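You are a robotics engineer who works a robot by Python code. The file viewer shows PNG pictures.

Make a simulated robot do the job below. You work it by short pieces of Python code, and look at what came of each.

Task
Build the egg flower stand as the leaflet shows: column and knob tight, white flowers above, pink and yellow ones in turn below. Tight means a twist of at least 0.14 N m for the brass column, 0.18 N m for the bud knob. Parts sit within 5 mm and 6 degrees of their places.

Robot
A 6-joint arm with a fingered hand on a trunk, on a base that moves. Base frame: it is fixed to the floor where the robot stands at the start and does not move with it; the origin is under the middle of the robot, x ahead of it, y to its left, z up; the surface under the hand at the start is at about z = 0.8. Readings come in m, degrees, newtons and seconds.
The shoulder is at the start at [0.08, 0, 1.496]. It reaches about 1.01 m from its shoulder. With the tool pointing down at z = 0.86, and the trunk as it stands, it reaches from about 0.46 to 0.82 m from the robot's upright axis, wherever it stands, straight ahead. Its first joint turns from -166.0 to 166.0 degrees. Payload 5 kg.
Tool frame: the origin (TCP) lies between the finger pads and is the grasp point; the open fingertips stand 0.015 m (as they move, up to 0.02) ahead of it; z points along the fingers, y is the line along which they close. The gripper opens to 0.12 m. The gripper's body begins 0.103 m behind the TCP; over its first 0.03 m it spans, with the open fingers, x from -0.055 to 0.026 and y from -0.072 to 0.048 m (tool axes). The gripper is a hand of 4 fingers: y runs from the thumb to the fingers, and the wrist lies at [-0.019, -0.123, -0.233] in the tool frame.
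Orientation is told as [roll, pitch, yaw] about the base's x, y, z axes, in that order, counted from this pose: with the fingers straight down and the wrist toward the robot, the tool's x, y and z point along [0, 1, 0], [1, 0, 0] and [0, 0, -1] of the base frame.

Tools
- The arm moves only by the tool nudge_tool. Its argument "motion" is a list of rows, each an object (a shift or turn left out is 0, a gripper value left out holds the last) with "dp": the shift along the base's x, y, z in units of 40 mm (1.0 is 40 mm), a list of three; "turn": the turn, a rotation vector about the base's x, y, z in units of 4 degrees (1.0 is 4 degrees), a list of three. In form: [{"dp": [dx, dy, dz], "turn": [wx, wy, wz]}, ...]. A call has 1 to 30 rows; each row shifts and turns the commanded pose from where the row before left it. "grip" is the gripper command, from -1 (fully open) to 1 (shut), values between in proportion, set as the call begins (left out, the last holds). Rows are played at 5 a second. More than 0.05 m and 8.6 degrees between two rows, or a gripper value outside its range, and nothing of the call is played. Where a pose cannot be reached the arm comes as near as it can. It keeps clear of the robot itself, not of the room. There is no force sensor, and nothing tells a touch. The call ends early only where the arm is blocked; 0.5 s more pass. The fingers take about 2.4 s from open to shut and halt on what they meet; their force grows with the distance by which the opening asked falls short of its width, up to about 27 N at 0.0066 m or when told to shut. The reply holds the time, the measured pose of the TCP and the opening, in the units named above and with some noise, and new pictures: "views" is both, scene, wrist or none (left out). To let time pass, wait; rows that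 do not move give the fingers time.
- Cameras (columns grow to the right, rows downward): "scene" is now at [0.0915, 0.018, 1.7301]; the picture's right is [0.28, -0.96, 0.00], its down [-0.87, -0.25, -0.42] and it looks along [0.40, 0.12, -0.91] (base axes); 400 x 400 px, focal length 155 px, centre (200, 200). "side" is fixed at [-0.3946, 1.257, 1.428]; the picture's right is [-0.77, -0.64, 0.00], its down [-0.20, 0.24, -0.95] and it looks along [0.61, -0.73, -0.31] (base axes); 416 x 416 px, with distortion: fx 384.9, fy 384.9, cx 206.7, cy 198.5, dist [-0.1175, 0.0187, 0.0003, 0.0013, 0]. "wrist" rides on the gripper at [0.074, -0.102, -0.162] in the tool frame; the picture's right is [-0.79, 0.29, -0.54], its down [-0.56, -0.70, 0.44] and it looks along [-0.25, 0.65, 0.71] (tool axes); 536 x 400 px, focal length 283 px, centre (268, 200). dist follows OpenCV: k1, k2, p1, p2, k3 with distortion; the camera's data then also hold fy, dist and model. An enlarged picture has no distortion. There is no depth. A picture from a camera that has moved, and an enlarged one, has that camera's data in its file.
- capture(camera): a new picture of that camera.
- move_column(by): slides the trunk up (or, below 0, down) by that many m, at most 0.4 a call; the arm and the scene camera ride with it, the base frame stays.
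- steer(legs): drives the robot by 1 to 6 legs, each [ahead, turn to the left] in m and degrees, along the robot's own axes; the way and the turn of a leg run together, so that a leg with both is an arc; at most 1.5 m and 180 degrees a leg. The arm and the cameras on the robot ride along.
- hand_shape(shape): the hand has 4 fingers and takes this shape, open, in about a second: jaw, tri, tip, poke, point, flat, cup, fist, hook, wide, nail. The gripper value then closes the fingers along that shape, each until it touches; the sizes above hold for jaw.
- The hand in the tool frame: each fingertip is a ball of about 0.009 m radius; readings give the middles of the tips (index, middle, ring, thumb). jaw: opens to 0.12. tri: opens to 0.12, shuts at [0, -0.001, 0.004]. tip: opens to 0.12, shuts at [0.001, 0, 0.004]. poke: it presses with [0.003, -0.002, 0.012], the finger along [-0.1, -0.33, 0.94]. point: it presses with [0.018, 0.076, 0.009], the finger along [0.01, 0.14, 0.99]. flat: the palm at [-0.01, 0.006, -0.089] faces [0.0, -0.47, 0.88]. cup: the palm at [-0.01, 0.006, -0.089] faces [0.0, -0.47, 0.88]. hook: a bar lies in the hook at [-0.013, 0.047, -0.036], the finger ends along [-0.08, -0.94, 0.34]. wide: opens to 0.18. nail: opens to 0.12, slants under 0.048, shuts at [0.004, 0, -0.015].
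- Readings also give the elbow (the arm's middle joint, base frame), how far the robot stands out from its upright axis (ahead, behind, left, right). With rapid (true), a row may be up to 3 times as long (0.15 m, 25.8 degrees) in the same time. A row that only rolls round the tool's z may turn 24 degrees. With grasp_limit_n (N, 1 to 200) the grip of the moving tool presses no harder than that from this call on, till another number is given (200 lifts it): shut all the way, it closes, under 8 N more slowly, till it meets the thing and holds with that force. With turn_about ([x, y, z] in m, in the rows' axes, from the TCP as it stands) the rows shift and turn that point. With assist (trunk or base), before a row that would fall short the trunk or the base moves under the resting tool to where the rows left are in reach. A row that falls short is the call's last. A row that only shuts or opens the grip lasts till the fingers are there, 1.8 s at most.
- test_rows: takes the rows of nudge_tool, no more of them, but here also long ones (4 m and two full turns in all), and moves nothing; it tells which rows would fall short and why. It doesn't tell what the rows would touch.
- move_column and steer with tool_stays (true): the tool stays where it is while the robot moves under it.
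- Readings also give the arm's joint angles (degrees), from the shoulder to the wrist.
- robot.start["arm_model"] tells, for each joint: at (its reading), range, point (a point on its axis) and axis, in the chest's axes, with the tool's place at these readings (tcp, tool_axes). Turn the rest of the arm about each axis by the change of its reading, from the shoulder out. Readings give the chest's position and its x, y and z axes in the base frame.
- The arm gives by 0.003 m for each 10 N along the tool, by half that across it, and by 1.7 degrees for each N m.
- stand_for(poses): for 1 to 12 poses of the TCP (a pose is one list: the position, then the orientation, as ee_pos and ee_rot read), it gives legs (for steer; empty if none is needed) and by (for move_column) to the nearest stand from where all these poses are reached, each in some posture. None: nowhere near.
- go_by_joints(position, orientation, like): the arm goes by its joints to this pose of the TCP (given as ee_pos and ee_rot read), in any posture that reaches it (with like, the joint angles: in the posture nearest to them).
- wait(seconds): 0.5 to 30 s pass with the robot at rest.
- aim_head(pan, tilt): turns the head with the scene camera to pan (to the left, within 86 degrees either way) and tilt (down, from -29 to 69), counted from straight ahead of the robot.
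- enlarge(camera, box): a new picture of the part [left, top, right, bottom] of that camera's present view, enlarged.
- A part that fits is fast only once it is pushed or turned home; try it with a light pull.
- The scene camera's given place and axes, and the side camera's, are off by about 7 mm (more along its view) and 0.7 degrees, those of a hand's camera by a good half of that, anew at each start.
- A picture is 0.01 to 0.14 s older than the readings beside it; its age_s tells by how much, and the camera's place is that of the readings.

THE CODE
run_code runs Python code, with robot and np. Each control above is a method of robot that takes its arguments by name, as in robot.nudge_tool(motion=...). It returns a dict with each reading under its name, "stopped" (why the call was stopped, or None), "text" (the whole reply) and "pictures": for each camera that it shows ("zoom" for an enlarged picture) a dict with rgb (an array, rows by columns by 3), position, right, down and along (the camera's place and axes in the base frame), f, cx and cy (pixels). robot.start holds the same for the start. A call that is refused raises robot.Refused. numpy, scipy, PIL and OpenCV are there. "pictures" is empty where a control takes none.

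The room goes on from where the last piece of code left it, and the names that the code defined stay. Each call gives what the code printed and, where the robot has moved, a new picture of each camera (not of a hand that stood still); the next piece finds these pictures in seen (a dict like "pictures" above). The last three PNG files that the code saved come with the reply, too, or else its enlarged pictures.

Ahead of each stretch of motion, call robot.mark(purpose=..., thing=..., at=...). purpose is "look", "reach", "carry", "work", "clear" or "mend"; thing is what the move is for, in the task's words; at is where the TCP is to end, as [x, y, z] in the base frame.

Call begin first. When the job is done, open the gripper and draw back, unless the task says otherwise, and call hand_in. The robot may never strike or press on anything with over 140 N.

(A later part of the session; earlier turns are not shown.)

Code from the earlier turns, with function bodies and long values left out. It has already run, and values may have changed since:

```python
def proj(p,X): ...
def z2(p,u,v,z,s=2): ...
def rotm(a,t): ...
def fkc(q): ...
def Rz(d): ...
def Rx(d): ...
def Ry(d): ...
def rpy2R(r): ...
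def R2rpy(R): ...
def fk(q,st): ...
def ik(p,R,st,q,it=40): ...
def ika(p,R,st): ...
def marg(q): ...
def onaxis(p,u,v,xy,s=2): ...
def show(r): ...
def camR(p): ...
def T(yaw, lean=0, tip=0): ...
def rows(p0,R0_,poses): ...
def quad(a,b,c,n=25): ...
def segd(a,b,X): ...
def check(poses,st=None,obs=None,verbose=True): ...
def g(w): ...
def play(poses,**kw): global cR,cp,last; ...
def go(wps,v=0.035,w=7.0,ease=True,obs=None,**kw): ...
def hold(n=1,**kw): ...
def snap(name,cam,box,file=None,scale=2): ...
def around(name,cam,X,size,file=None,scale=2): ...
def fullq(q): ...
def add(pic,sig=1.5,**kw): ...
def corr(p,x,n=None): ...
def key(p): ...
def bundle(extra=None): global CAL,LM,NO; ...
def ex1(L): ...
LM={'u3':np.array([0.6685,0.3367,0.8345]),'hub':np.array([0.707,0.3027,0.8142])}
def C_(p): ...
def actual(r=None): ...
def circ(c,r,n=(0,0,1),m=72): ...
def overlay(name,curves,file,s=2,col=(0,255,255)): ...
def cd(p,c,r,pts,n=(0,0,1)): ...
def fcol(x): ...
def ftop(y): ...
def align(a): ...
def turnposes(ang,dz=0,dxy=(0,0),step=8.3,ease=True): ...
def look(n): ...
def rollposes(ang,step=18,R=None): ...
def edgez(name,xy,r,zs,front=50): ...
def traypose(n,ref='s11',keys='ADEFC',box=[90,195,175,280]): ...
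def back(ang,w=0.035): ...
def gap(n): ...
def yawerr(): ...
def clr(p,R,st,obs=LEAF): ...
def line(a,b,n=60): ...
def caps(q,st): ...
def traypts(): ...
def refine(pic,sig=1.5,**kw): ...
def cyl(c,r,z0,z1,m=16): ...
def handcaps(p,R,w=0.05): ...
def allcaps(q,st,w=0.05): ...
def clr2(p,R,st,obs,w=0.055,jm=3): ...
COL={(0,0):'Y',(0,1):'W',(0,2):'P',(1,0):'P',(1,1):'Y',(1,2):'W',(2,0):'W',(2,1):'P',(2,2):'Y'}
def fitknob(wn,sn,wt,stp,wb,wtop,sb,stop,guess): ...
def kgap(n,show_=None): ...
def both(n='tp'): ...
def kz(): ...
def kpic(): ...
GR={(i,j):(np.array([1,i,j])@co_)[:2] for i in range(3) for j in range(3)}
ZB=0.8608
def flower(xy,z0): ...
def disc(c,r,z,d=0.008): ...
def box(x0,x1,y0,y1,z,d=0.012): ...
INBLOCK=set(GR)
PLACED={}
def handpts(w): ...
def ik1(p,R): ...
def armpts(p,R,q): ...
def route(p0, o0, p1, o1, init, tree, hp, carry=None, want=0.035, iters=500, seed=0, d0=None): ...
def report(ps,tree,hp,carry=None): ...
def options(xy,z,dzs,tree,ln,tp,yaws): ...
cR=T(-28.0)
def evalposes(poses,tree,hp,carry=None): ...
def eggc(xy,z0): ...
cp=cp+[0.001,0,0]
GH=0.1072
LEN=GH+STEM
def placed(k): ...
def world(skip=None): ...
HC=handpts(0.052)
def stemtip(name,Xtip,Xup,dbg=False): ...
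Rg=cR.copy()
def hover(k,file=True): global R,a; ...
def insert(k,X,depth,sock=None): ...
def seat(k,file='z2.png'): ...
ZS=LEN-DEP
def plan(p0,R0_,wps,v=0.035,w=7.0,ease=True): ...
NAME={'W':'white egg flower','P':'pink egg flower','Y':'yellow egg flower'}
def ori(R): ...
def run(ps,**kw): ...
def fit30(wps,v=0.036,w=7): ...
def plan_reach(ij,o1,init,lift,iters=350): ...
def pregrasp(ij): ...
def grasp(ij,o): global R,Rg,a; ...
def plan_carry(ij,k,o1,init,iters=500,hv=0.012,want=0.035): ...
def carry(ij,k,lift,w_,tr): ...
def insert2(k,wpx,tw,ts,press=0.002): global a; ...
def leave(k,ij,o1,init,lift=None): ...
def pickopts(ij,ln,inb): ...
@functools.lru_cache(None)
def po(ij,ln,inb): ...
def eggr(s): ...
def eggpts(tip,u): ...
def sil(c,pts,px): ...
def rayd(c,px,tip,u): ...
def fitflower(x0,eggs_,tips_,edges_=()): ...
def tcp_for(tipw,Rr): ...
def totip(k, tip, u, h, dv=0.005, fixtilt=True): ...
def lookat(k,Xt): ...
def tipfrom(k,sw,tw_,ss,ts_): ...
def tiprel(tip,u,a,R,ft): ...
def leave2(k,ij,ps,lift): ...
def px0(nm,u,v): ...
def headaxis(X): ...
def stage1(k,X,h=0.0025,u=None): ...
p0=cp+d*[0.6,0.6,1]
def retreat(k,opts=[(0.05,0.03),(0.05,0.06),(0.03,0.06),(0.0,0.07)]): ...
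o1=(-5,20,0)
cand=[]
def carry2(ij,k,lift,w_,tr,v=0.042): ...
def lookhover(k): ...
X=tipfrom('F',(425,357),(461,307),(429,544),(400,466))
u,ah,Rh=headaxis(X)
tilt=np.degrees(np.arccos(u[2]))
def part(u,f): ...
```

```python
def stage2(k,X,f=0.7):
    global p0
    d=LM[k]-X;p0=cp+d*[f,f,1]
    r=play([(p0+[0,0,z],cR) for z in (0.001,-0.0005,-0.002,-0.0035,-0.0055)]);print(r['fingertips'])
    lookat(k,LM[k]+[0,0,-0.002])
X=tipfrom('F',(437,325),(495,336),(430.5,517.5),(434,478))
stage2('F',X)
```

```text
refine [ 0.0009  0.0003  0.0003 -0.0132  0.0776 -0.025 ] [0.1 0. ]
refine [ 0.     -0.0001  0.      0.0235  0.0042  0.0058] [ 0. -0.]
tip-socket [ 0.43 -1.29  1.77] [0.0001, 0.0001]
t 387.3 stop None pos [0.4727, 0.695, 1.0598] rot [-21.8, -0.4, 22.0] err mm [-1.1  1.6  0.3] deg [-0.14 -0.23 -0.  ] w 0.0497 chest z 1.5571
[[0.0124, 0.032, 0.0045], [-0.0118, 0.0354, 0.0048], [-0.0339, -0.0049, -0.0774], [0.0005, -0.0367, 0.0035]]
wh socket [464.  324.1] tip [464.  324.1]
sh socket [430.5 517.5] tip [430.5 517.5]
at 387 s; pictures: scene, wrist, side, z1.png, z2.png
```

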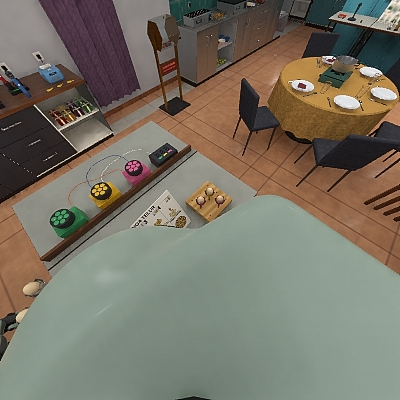

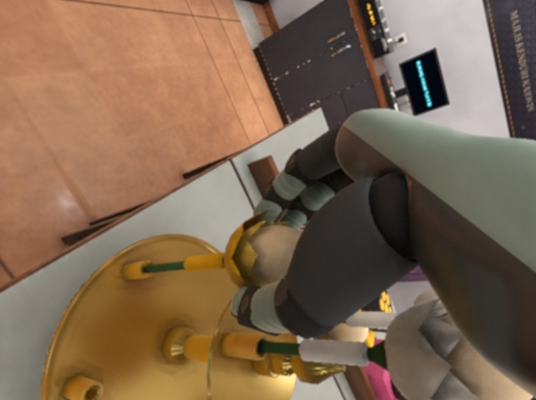

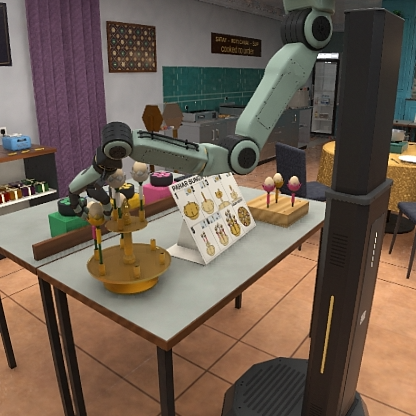

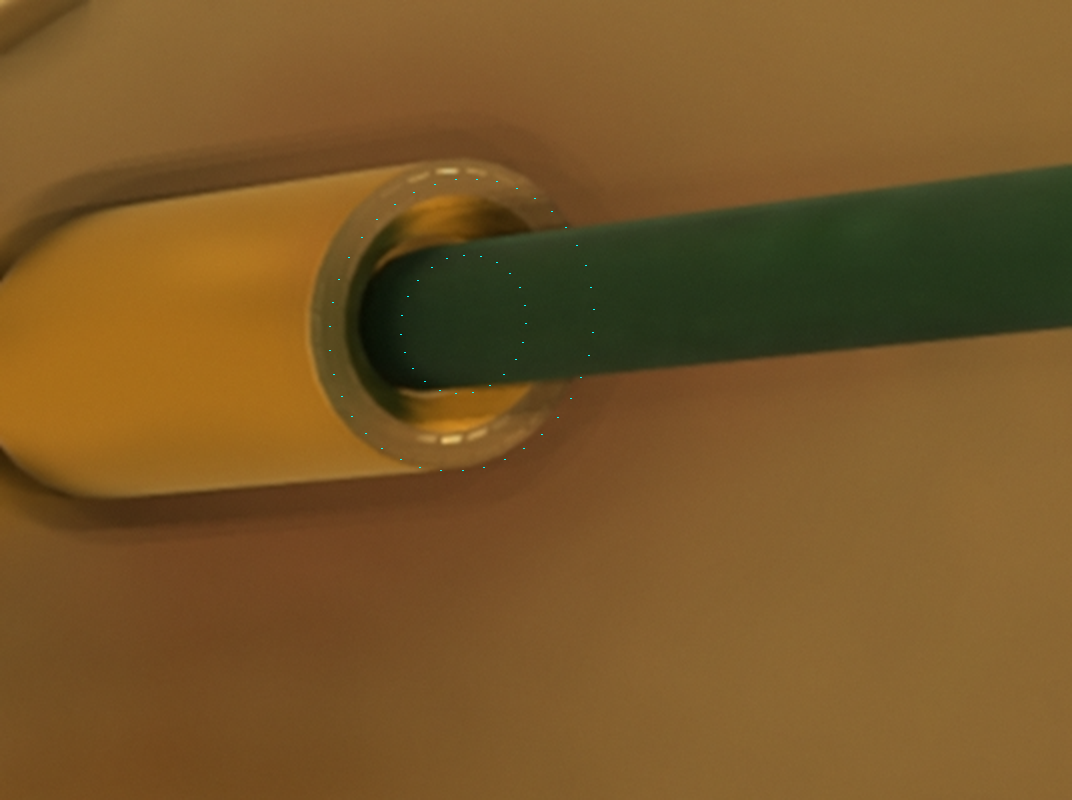

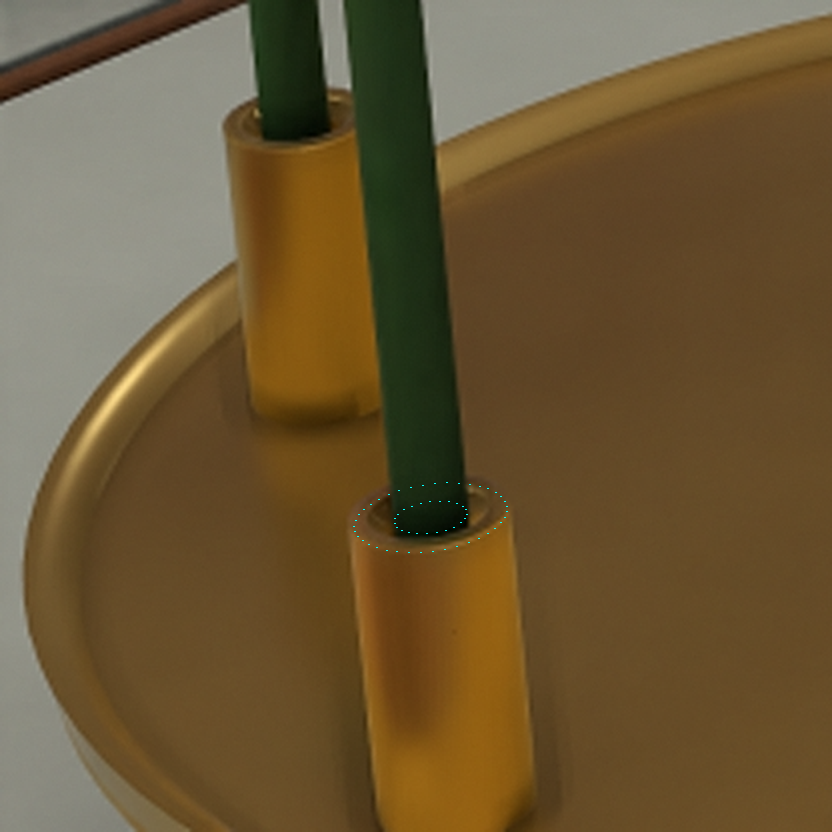

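```python
def home(k,col):
    r=play([(p0+[0,0,z],cR) for z in (-0.010,-0.017,-0.025,-0.031,-0.0345,-0.0362)]);h=seat(k);PLACED[k]=col
home('F','Y')
svb=set(INBLOCK);print(svb)
for first,second in (((1,0),(2,1)),((2,1),(1,0))):
    print('E from',first,pickopts(first,20,svb))
    print('  D from (1,1)',pickopts((1,1),20,svb-{first}))
    print('  C from',second,pickopts(second,-10,{second}))
```

```text
t 388.8 stop None pos [0.4721, 0.6942, 1.0309] rot [-21.8, -0.5, 22.0] err mm [-1.7  0.8  2.1] deg [-0.11 -0.32 -0.  ] w 0.0508 chest z 1.5571
tcp-cmd [-2.1  0.8  1.8] tcp above socket 0.1232 [[0.0115, 0.032, 0.0038], [-0.0105, 0.0356, 0.0046], [-0.0339, -0.0049, -0.0774], [0.0005, -0.0367, 0.0035]]
sleeve above socket 0.03319999999999995 -> depth 0.0373
{(1, 0), (1, 1), (2, 1)}
E from (1, 0) [(-30, 14, 7), (-20, 22, 7), (-10, 30, 8), (0, 37, 9), (10, 40, 10), (20, 34, 12), (30, 28, 13), (40, 20, 13), (50, 13, 7)]
  D from (1,1) [(-90, 37, 20), (-80, 43, 25), (-70, 36, 23), (-60, 28, 20), (-50, 20, 18), (-40, 13, 16), (40, 8, 14), (50, 15, 9), (60, 22, 4)]
  C from (2, 1) [(-90, 90, 10), (-80, 90, 10), (-70, 90, 10), (-60, 91, 11), (-50, 90, 11), (-40, 90, 12), (-30, 91, 13), (-20, 90, 13), (-10, 91, 14), (0, 90, 10), (10, 90, 5)]
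E from (2, 1) [(-90, 38, 20), (-80, 35, 17), (-70, 26, 15), (-60, 17, 12), (-50, 8, 11)]
  D from (1,1) [(-50, 8, 18), (-40, 15, 16), (-30, 22, 15), (-20, 29, 15), (-10, 37, 15), (0, 44, 15), (10, 36, 16), (20, 27, 17), (30, 17, 18), (40, 8, 14)]
  C from (1, 0) [(-90, 85, 8), (-80, 90, 7), (-70, 91, 7), (-60, 91, 8), (-50, 90, 9), (-40, 90, 11), (-30, 91, 12), (-20, 90, 14), (-10, 91, 16), (0, 90, 14), (10, 85, 9), (20, 80, 5)]
at 389 s; pictures: scene, wrist, side, z2.png
```

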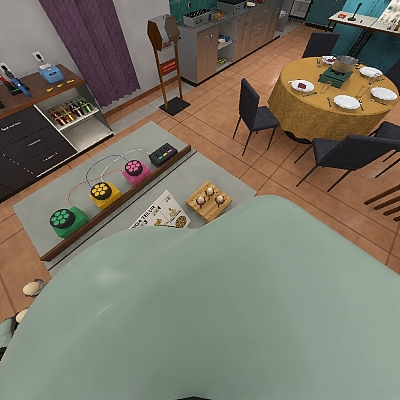

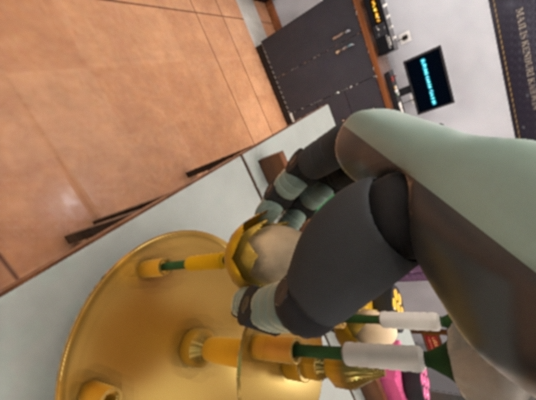

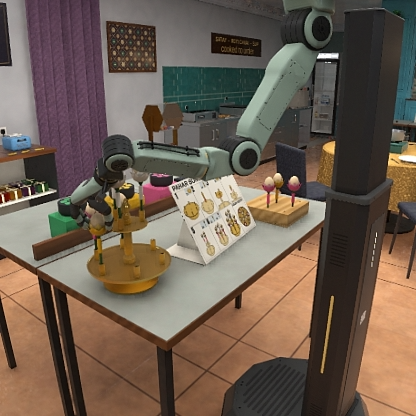

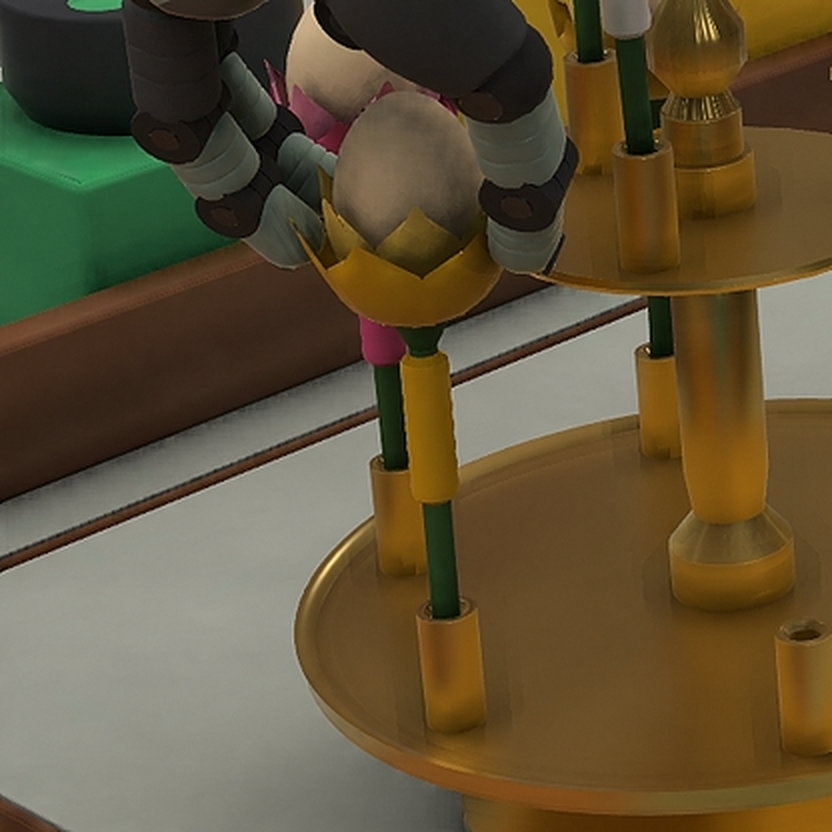

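```python
lift=[(cp-0.03*cR[:,2],cR),(cp-0.064*cR[:,2],cR)]
o1=(22,20,0);cand=[]
for init in ([[0.51,0.70,1.21,20],[0.58,0.54,1.25,20],[0.58,0.2,1.18,20],[0.48,-0.08,1.12,22]],[[0.55,0.72,1.15,15],[0.64,0.56,1.17,15],[0.60,0.2,1.16,20],[0.48,-0.08,1.12,22]]):
    cand.append(plan_reach((1,0),o1,init,lift,iters=700))
```

```text
[[ 0.5388  0.7268  1.1755 19.4693]
 [ 0.5828  0.5855  1.2483 19.9776]
 [ 0.5552  0.2506  1.1919 20.7752]
 [ 0.4612 -0.0479  1.0886 20.8538]]
rows 30 min clear 0.006 i1 at 0 joint margin 4.2 at 12 
  [  6  32  43  40  51  58  55  40  43  56  82 100 100 100 100 100 100 100 100  90  74  59  49  46  51  57  63  42  33  31]
[[ 0.5547  0.7271  1.1662 22.1291]
 [ 0.6469  0.5888  1.1981 23.6569]
 [ 0.5582  0.2682  1.1583 23.7412]
 [ 0.4577 -0.0279  1.087  22.6054]]
rows 30 min clear 0.007 i1 at 0 joint margin 4.2 at 22 
  [  6  32  42  41  55  65  47  40  43  52  69  93  99 100 100  91  83  78  77  63  50  41  39  45  53  60  66  42  33  31]
at 389 s; pictures: none, as the robot has not moved
```

```python
leave2('F',(1,0),cand[0][0],lift)
```

```text
t 390.4 stop None pos [0.4726, 0.6942, 1.0308] rot [-21.7, -0.5, 22.0] err mm [-1.2  0.8  2. ] deg [-0.01 -0.28 -0.  ] w 0.0713 chest z 1.5571
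t 396.9 stop None pos [0.4245, -0.1599, 1.0318] rot [-20.3, -0.4, 22.0] err mm [-1.5  0.3  1.8] deg [-0.13 -0.48 -0.  ] w 0.0713 chest z 1.5568
tcp-cmd [-2.5  0.2  1.7]
at 397 s; pictures: scene, wrist, side, z1.png, z2.png
```

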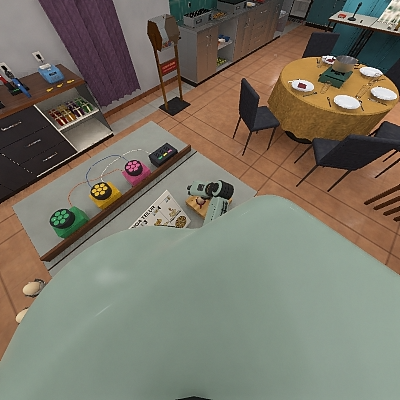

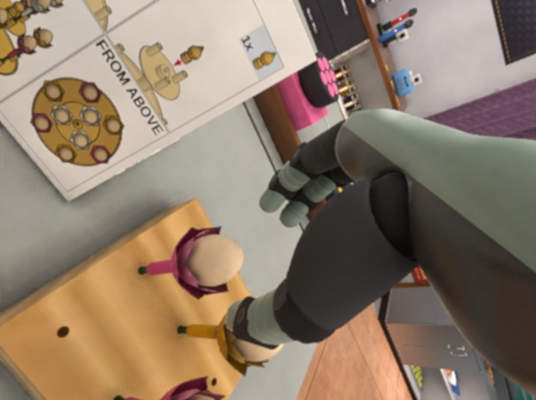

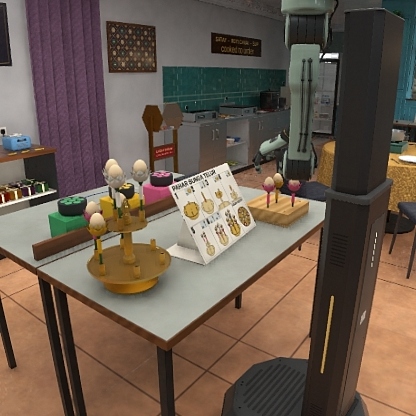

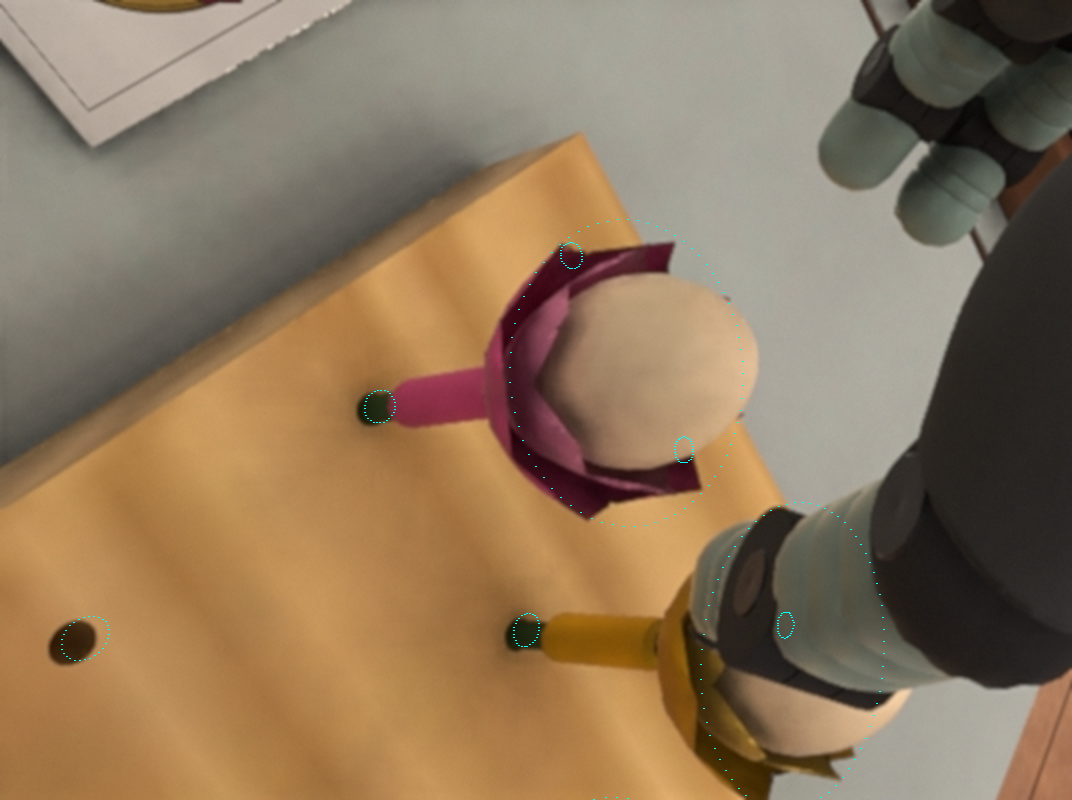

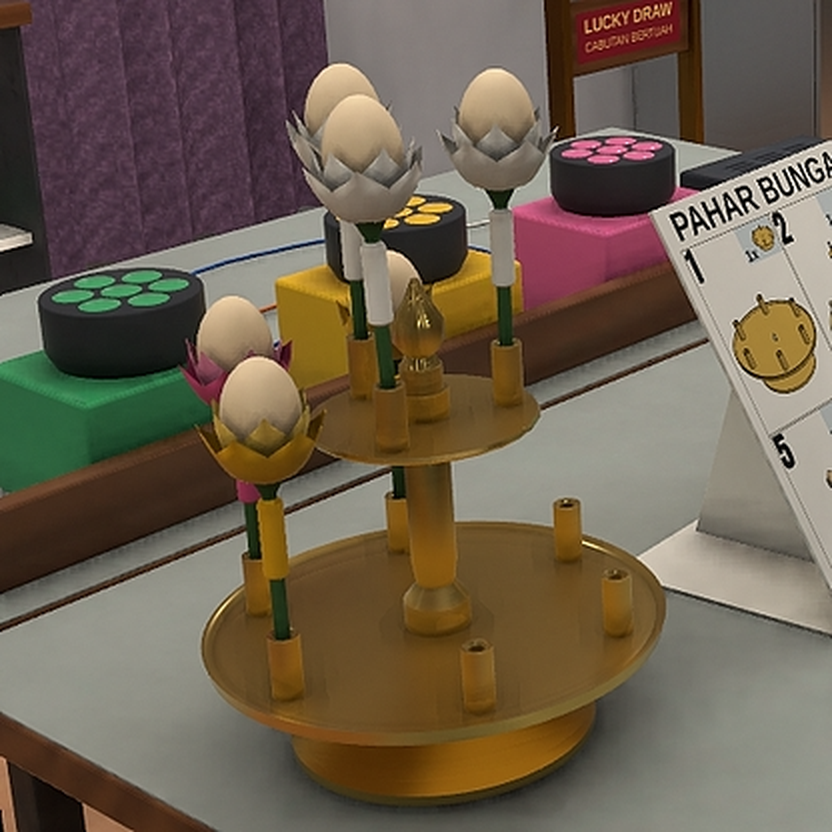

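```python
grasp((1,0),o1)
cand=[]
for init in ([[0.48,-0.14,1.17,25],[0.58,0.02,1.26,35],[0.55,0.32,1.26,70],[0.42,0.47,1.20,100],[0.34,0.57,1.12,100]],
             [[0.48,-0.16,1.15,25],[0.62,-0.05,1.17,35],[0.61,0.36,1.15,70],[0.46,0.44,1.14,110],[0.35,0.54,1.11,110]],
             [[0.48,-0.14,1.17,22],[0.60,0.05,1.25,22],[0.63,0.55,1.27,25],[0.52,0.72,1.27,45],[0.37,0.70,1.22,70]]):
    lift,w_,tr=plan_carry((1,0),'E',(88,20,0),init,iters=900,want=0.04,hv=0.009)
    ps=plan(lift[-1][0],lift[-1][1],w_,0.042,7.5);report(ps,tr,HC,Rg);cand.append((lift,w_,tr))
```

```text
n 5 clear (np.float64(0.08), 4, 'fing') margin 25.2 last q [ 64.   0. 104.  36. -82. -90.]
t 398.4 stop None pos [0.4231, -0.1581, 0.9688] rot [-20.3, -0.3, 22.0] err mm [-2.4  0.8  1. ] deg [-0.17 -0.39 -0.  ] w 0.0713 chest z 1.5568
t 399.7 stop None pos [0.4233, -0.1582, 0.9685] rot [-20.3, -0.3, 22.0] err mm [-2.2  0.7  0.7] deg [-0.17 -0.39 -0.  ] w 0.0542 chest z 1.5568
t 400.6 stop None pos [0.4232, -0.1583, 0.9683] rot [-20.3, -0.3, 22.0] err mm [-2.3  0.6  0.5] deg [-0.17 -0.39 -0.  ] w 0.05 chest z 1.5568
tcp-cmd [-2.  1.  1.] [[0.0108, 0.0307, 0.0047], [-0.0103, 0.0337, 0.0059], [-0.0333, -0.0062, -0.0736], [0.0005, -0.038, 0.0043]]
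[[  0.5691  -0.1011   1.15    35.2298]
 [  0.6473   0.0101   1.1906  44.8373]
 [  0.5153   0.4215   1.212   71.302 ]
 [  0.4124   0.4287   1.1631 103.0298]
 [  0.3453   0.4957   1.1088 102.8692]]
rows 31 min clear 0.007 flower at 30 joint margin 4.0 at 25 
  [23 50 74 70 57 41 45 67 77 83 84 83 80 76 71 64 55 43 42 46 50 42 38 44 55 58 44 42 32  7  7]
[[  0.54    -0.1207   1.1332  28.8174]
 [  0.6368  -0.0044   1.2075  46.9265]
 [  0.569    0.409    1.2109  69.7537]
 [  0.403    0.4257   1.1477 108.2402]
 [  0.35     0.5236   1.105  101.9875]]
rows 31 min clear 0.007 flower at 30 joint margin 4.3 at 23 
  [23 49 75 70 59 44 41 58 68 73 77 79 81 83 83 83 80 75 64 49 38 42 38 48 54 49 45 44 32  8  7]
[[ 0.5663 -0.1251  1.0988 23.8212]
 [ 0.6466  0.0676  1.1651 24.6319]
 [ 0.6066  0.6012  1.2667 30.6888]
 [ 0.5092  0.6943  1.2785 37.2899]
 [ 0.3828  0.7195  1.1832 81.7191]]
rows 37 min clear 0.007 flower at 36 joint margin 8.0 at 26 
  [ 17  32  48  59  48  40  43  55  67  79  89  98 100 100 100 100 100 100  93  68  49  49  43  40  44  59  47  42  40  47  51  54  46  36  19  13   7]
at 401 s; pictures: scene, wrist, side, z1.png
```

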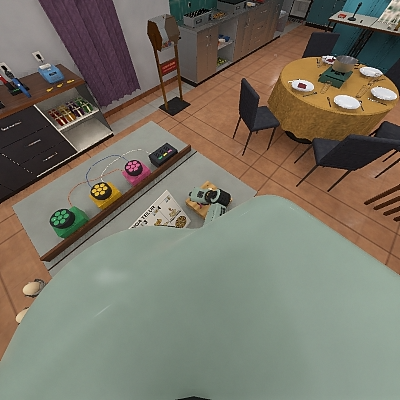

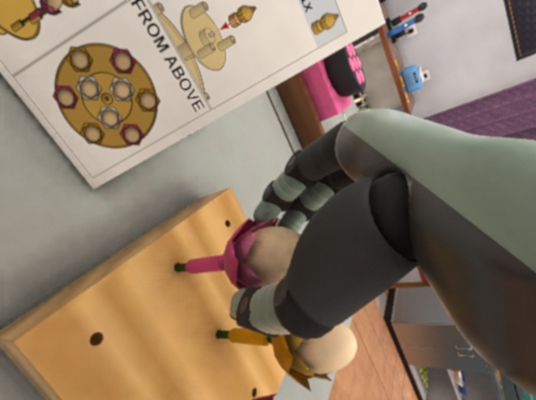

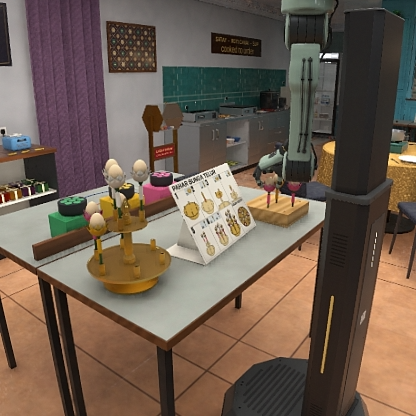

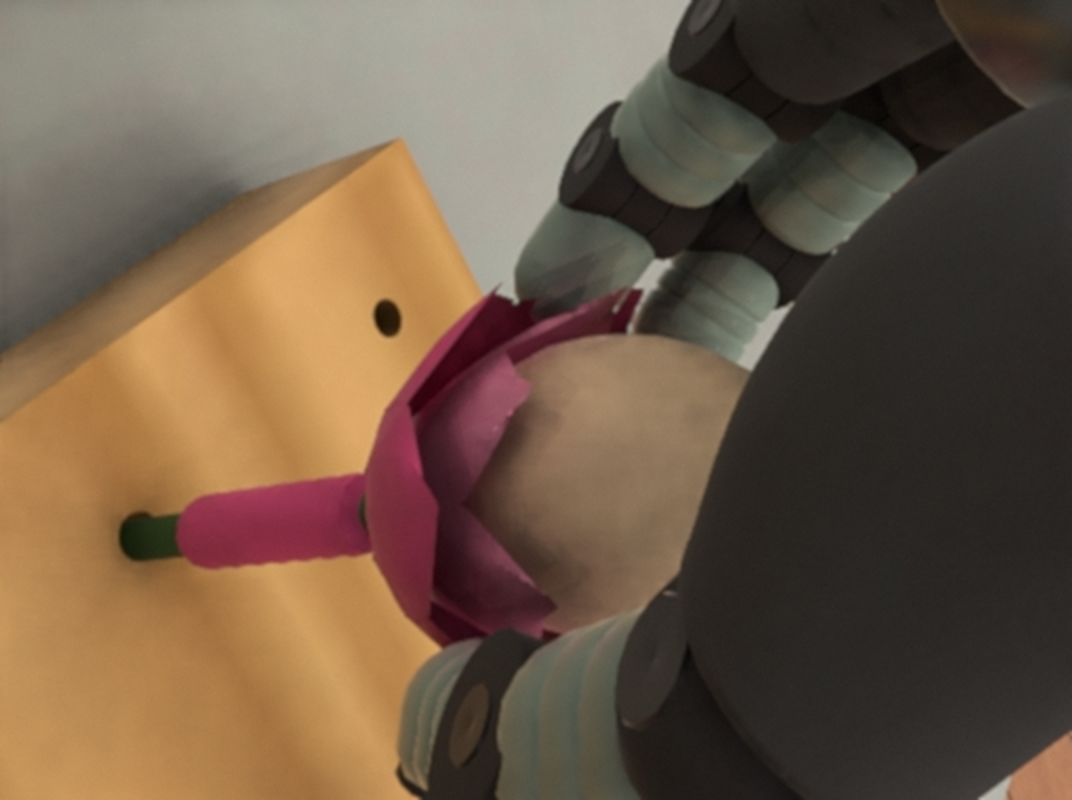

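```python
carry2((1,0),'E',*cand[1],v=0.044)
```

```text
rows 30 min clear 0.007 flower at 29 joint margin 4.4 at 22 
  [23 51 74 69 57 42 45 63 70 74 78 80 82 83 83 81 77 67 54 39 45 39 45 53 49 47 43 34  8  7]
t 402.0 stop None pos [0.4233, -0.1576, 1.0346] rot [-20.3, -0.4, 21.9] err mm [-2.2  1.3  0.8] deg [-0.13 -0.48 -0.1 ] w 0.0499 chest z 1.5568
t 408.5 stop None pos [0.3821, 0.6342, 1.0781] rot [-20.4, 0.0, 87.9] err mm [-1.1 -0.3  2. ] deg [-0.01 -0.4  -0.1 ] w 0.0495 chest z 1.5568
t 408.7 stop None pos [0.3825, 0.6343, 1.0781] rot [-20.4, -0.1, 87.9] err mm [-0.7 -0.2  2. ] deg [ 0.09 -0.4  -0.1 ] w 0.0495 chest z 1.5568
[[0.0105, 0.0303, 0.0038], [-0.0103, 0.0337, 0.0059], [-0.0335, -0.0043, -0.0779], [0.0005, -0.038, 0.0043]]
wh socket [453.4 346.4] tip [567.9 329.5]
sh socket [429.9 532.3] tip [421.7 421.5]
at 409 s; pictures: scene, wrist, side, z1.png, z2.png
```

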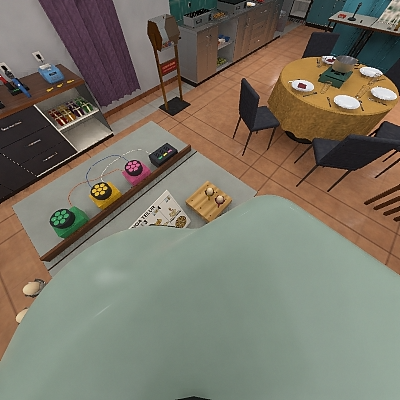

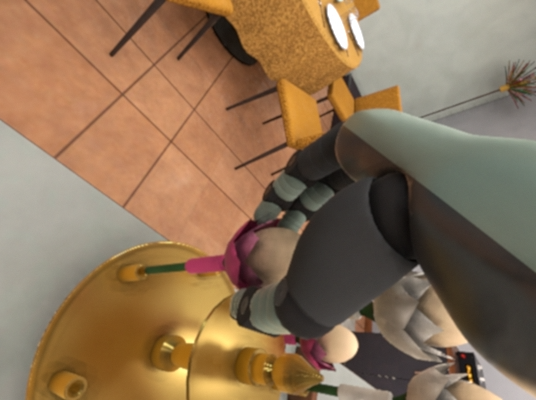

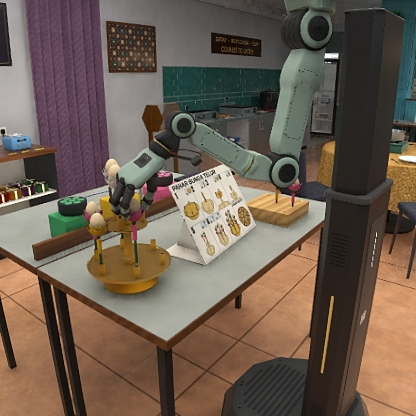

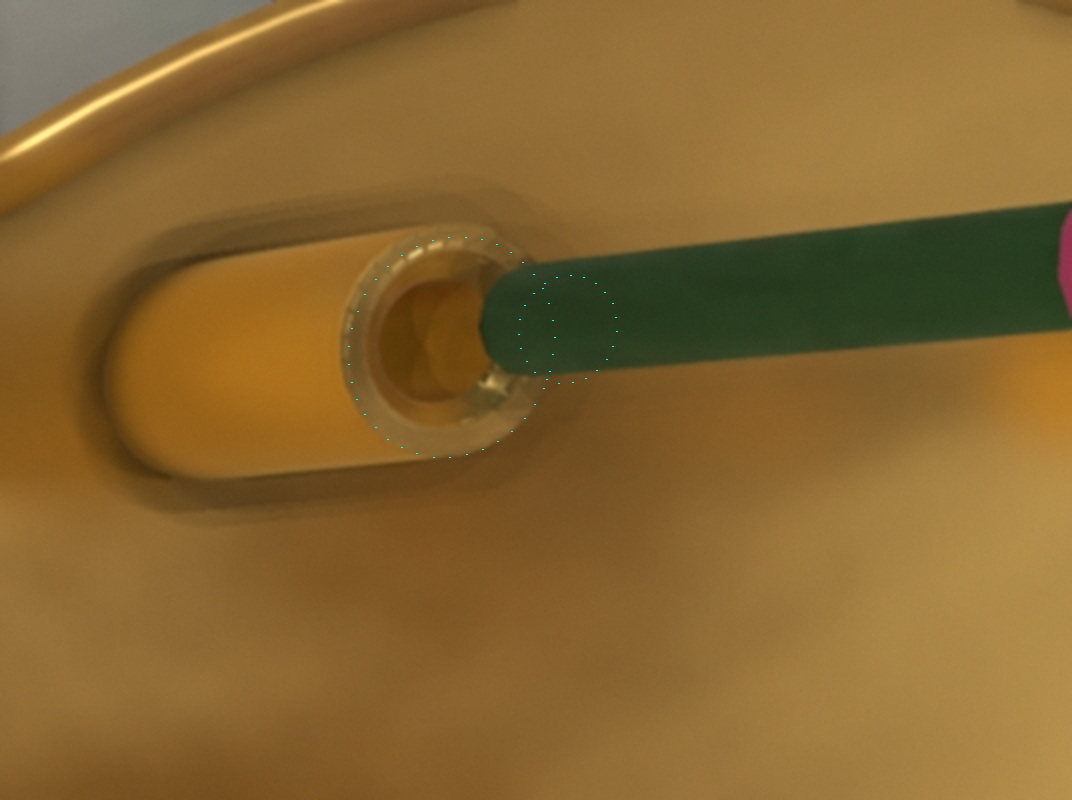

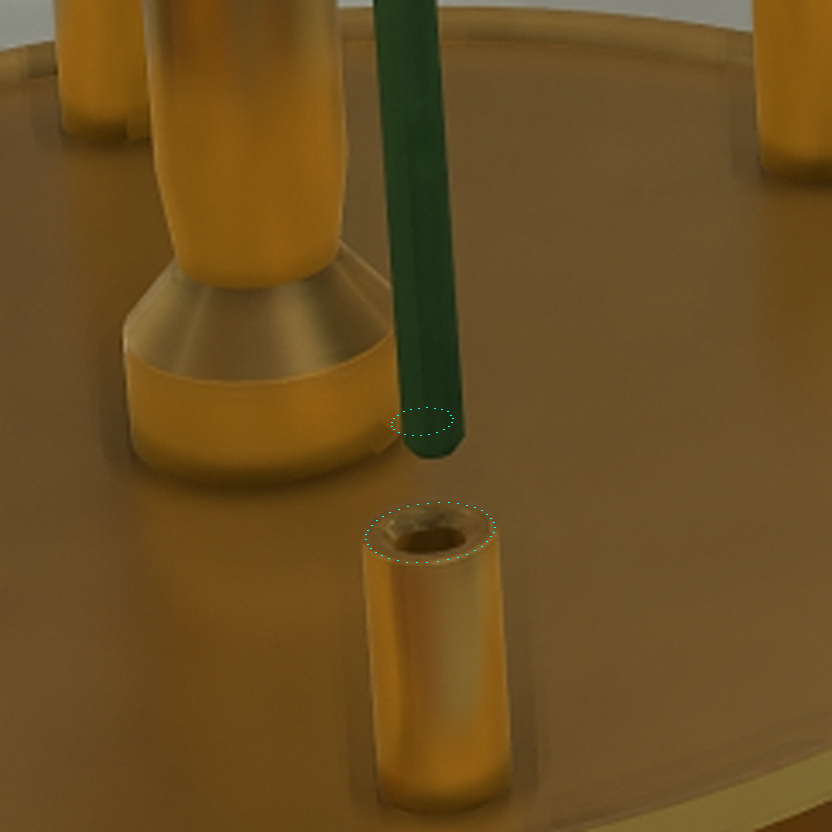

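```python
X=tipfrom('E',(446,341),(531,319),(430.5,533),(434,437))
u,ah,Rh=headaxis(X);tilt=np.degrees(np.arccos(u[2]))
stage1('E',X,h=0.002,u=part(u,0.0 if tilt<1.3 else 1.0))
```

```text
refine [ 0.0003  0.0003  0.0001 -0.0203  0.0276 -0.0162] [0. 0.]
refine [-0.     -0.0001  0.      0.0274  0.0006  0.0049] [-0. -0.]
tip-socket [-1.54 -0.17 11.64] [0.0001, 0.0001]
tip in tool [ 55.2  -0.3 150.5] grip along 156.5 tilt [ 0.12 -0.56] tcp(pic)-cmd [-1.2  0.5  2.9]
tip in tool [ 55.2  -0.3 150.5] grip along 156.5 tilt [ 0.12 -0.56] tcp(pic)-cmd [-1.2  0.5  2.9]
t 409.6 stop None pos [0.3832, 0.6346, 1.0685] rot [-20.4, -0.1, 87.9] err mm [-1.2  0.2  0.3] deg [ 0.09 -0.4  -0.1 ] w 0.0496 chest z 1.5568
[[0.0105, 0.0303, 0.0038], [-0.0103, 0.0337, 0.0059], [-0.0335, -0.0043, -0.0779], [0.0005, -0.038, 0.0043]]
wh socket [469.7 325.5] tip [507.1 320.5]
sh socket [433.3 529.5] tip [431.1 495.4]
at 410 s; pictures: scene, wrist, side, z1.png, z2.png
```

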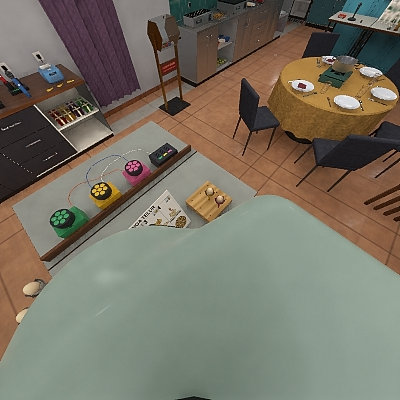

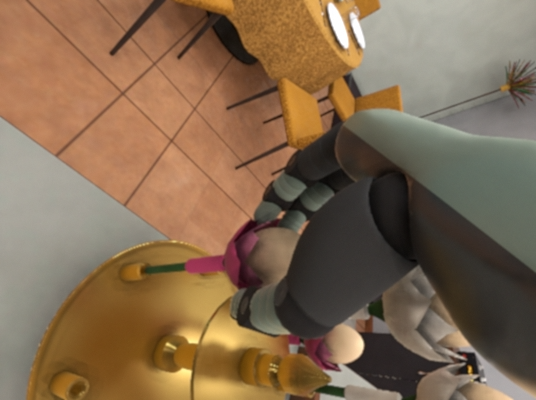

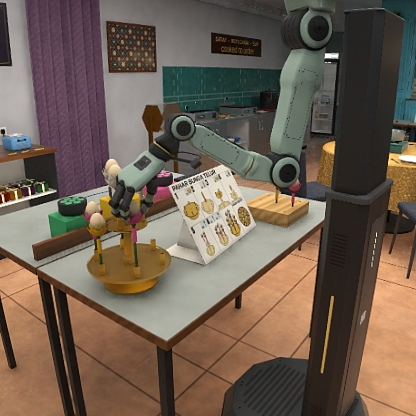

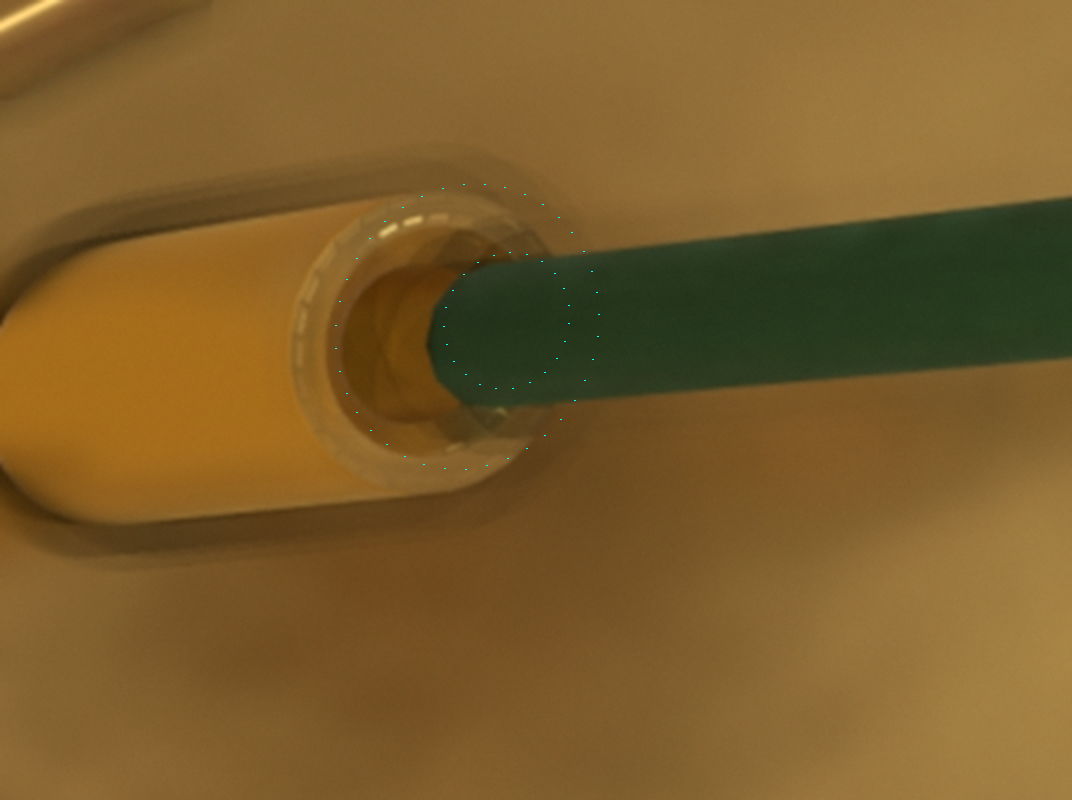

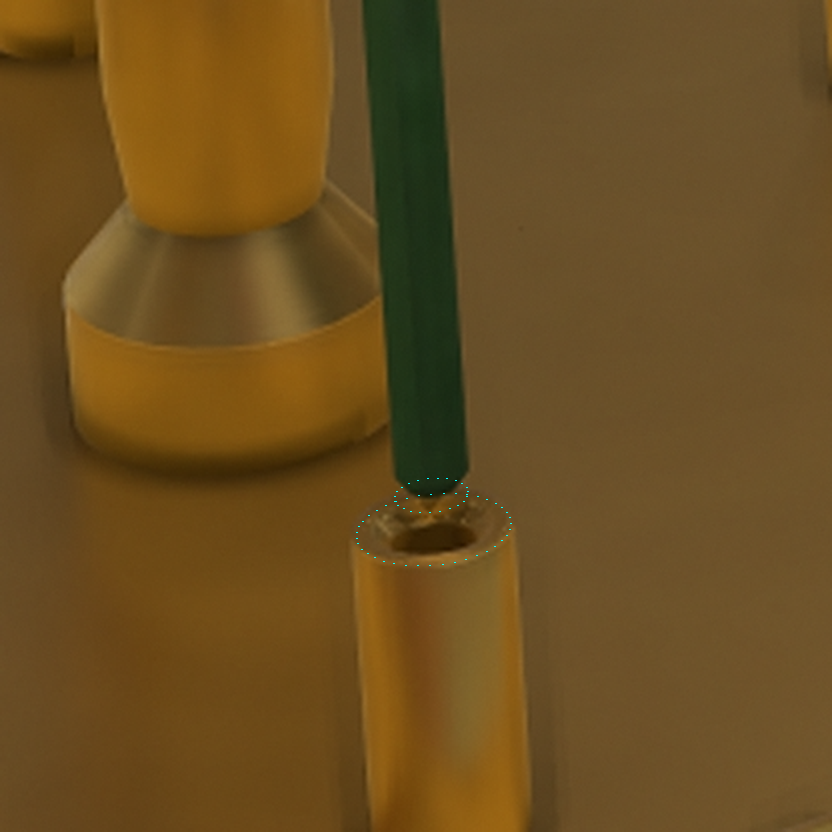

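```python
X=tipfrom('E',(429,343),(492,334),(434,531),(432,471))
stage2('E',X)
```

```text
refine [ 0.0013 -0.0005  0.0007  0.0506  0.1173 -0.0077] [ 0.1 -0. ]
refine [-0.     -0.0001  0.      0.0339 -0.0026  0.0066] [-0. -0.]
tip-socket [-0.18 -0.13  4.68] [0.0, 0.0]
t 411.0 stop None pos [0.3836, 0.6349, 1.0576] rot [-20.4, -0.1, 87.9] err mm [-0.9  0.4 -0.4] deg [ 0.09 -0.4  -0.1 ] w 0.0495 chest z 1.5568
[[0.0105, 0.0303, 0.0038], [-0.0103, 0.0337, 0.0059], [-0.0335, -0.0043, -0.0779], [0.0005, -0.038, 0.0043]]
wh socket [458.3 318.1] tip [458.3 318.1]
sh socket [434. 531.] tip [434. 531.]
at 411 s; pictures: scene, wrist, side, z1.png, z2.png
```

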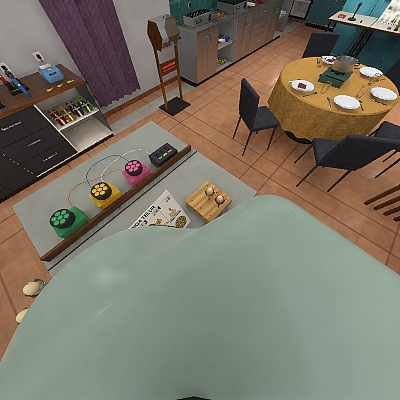

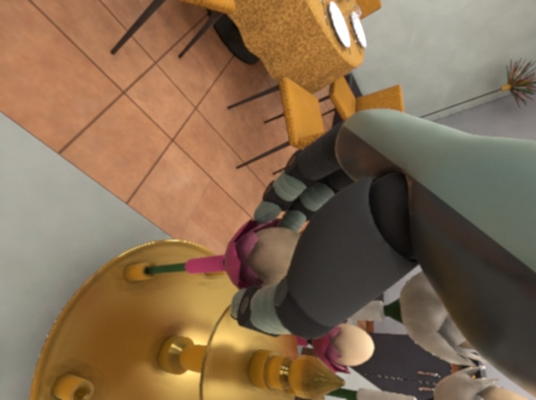

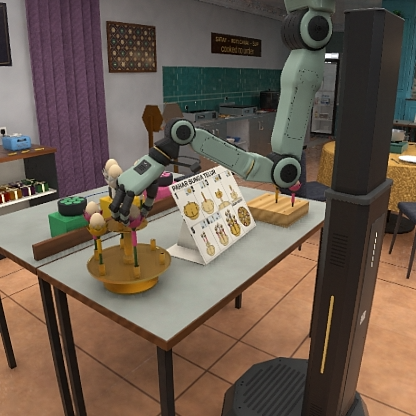

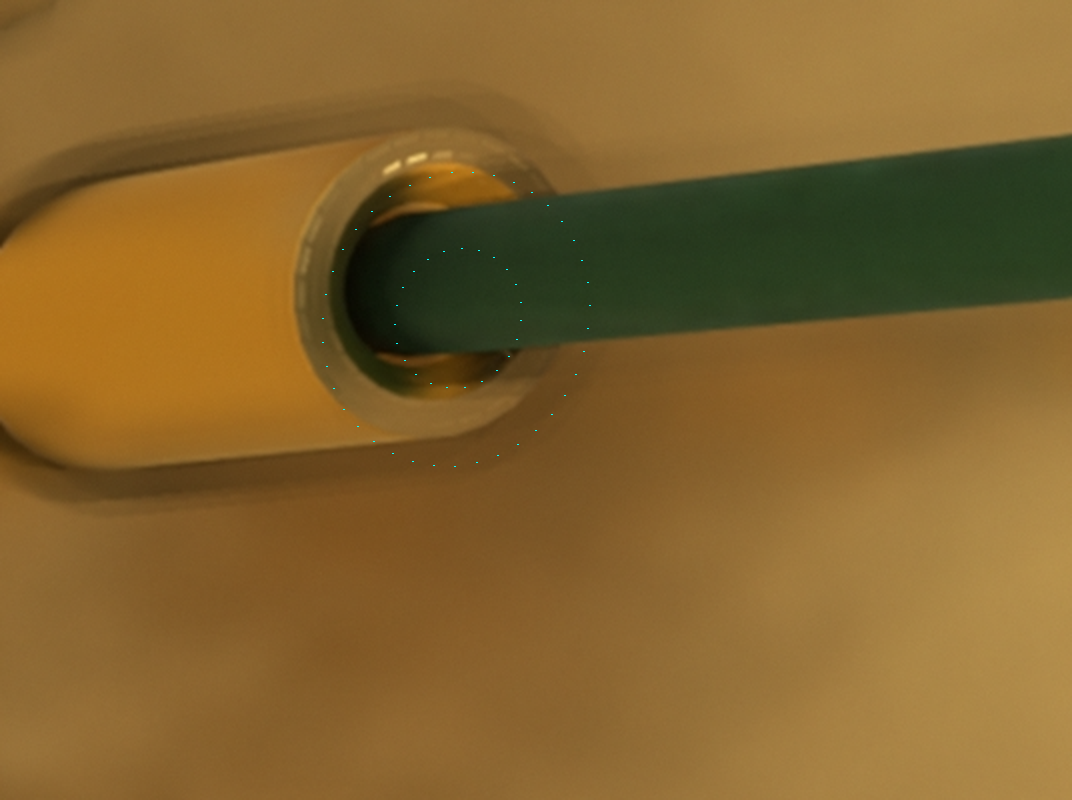

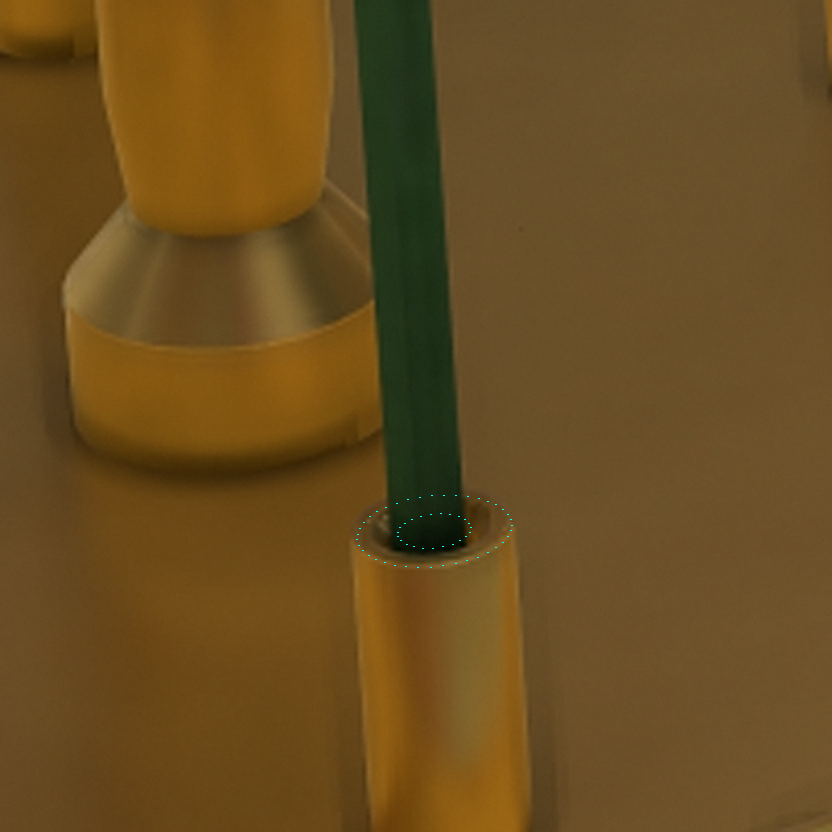

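```python
home('E','P')
svb=set(INBLOCK);svp=dict(PLACED)
print('(2,1) -10 with (1,1) there',pickopts((2,1),-10,svb));print('(1,1) 20 alone',pickopts((1,1),20,{(1,1)}));print('(1,1) 20 with (2,1)',pickopts((1,1),20,svb))
def hypo(ij,o0,k,o1,init,inb,plc,iters=700):
    INBLOCK.clear();INBLOCK.update(inb);PLACED.update(plc);tr=world();INBLOCK.clear();INBLOCK.update(svb);PLACED.clear();PLACED.update(svp)
    p0_=np.r_[GR[ij],ZB+GH+0.066];p1=LM[k]+[0,0,LEN+0.005]-0.004*T(*o1)[:,2]
    w_,x=route(p0_,o0,p1,o1,init,tr,HC,carry=T(*o0),iters=iters,want=0.04);print(x)
    report(plan(p0_,T(*o0),w_,0.042,7.5),tr,HC,T(*o0))
print('D last');hypo((1,1),(35,20,0),'D',(122,20,0),[[0.54,-0.14,1.14,40],[0.637,0.0,1.21,55],[0.58,0.36,1.25,90],[0.43,0.41,1.2,120],[0.36,0.47,1.11,122]],set(),{'C':'P'})
print('D next');hypo((1,1),(-55,20,0),'D',(122,20,0),[[0.54,-0.16,1.14,-20],[0.637,0.0,1.21,25],[0.58,0.38,1.21,80],[0.43,0.43,1.15,115],[0.37,0.47,1.10,122]],{(2,1)},{})
```

```text
t 412.4 stop None pos [0.385, 0.636, 1.0295] rot [-20.4, -0.1, 87.9] err mm [0.5 1.5 2.2] deg [ 0.09 -0.4  -0.1 ] w 0.0491 chest z 1.5568
tcp-cmd [-0.3  1.5  1.8] tcp above socket 0.122 [[0.0105, 0.0303, 0.0038], [-0.0103, 0.0337, 0.0059], [-0.0335, -0.0043, -0.0779], [0.0005, -0.038, 0.0043]]
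sleeve above socket 0.03339999999999995 -> depth 0.0371
(2,1) -10 with (1,1) there [(-90, 41, 10), (-80, 34, 10), (-70, 26, 10), (-60, 18, 11), (-50, 11, 11)]
(1,1) 20 alone [(-90, 78, 20), (-80, 62, 25), (-70, 60, 23), (-60, 73, 20), (-50, 89, 18), (-40, 89, 16), (-30, 89, 15), (-20, 89, 15), (-10, 89, 15), (0, 89, 15), (10, 89, 16), (20, 89, 17), (30, 89, 18), (40, 89, 14), (50, 89, 9), (60, 89, 4)]
(1,1) 20 with (2,1) [(-90, 37, 20), (-80, 43, 25), (-70, 36, 23), (-60, 28, 20), (-50, 20, 18), (-40, 13, 16), (40, 8, 14), (50, 15, 9), (60, 22, 4)]
D last
[[  0.5569  -0.1703   1.1006  50.562 ]
 [  0.6478   0.0439   1.1337  58.2305]
 [  0.5312   0.4147   1.1811  94.6928]
 [  0.4919   0.4087   1.1803  91.296 ]
 [  0.3865   0.4      1.1037 112.3566]]
rows 29 min clear 0.007 flower at 27 joint margin 3.9 at 21 
  [19 37 54 69 73 60 43 44 57 64 73 79 84 86 87 85 80 73 59 47 33 39 50 60 65 51 32  7  7]
D next
[[  0.5765  -0.1178   1.1204  -4.8372]
 [  0.6391   0.0297   1.1632  51.0947]
 [  0.6196   0.4012   1.1946  75.3456]
 [  0.4066   0.4288   1.1626 103.4758]
 [  0.3836   0.4795   1.1266 103.0345]]
rows 35 min clear 0.007 flower at 34 joint margin 3.9 at 28 
  [ 17  32  46  60  72  77  63  53  47  41  41  48  57  58  63  72  80  88  94  99 100 100 100 100  90  57  37  43  41  43  36  24  19  10   7]
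at 412 s; pictures: scene, wrist, side, z2.png
```

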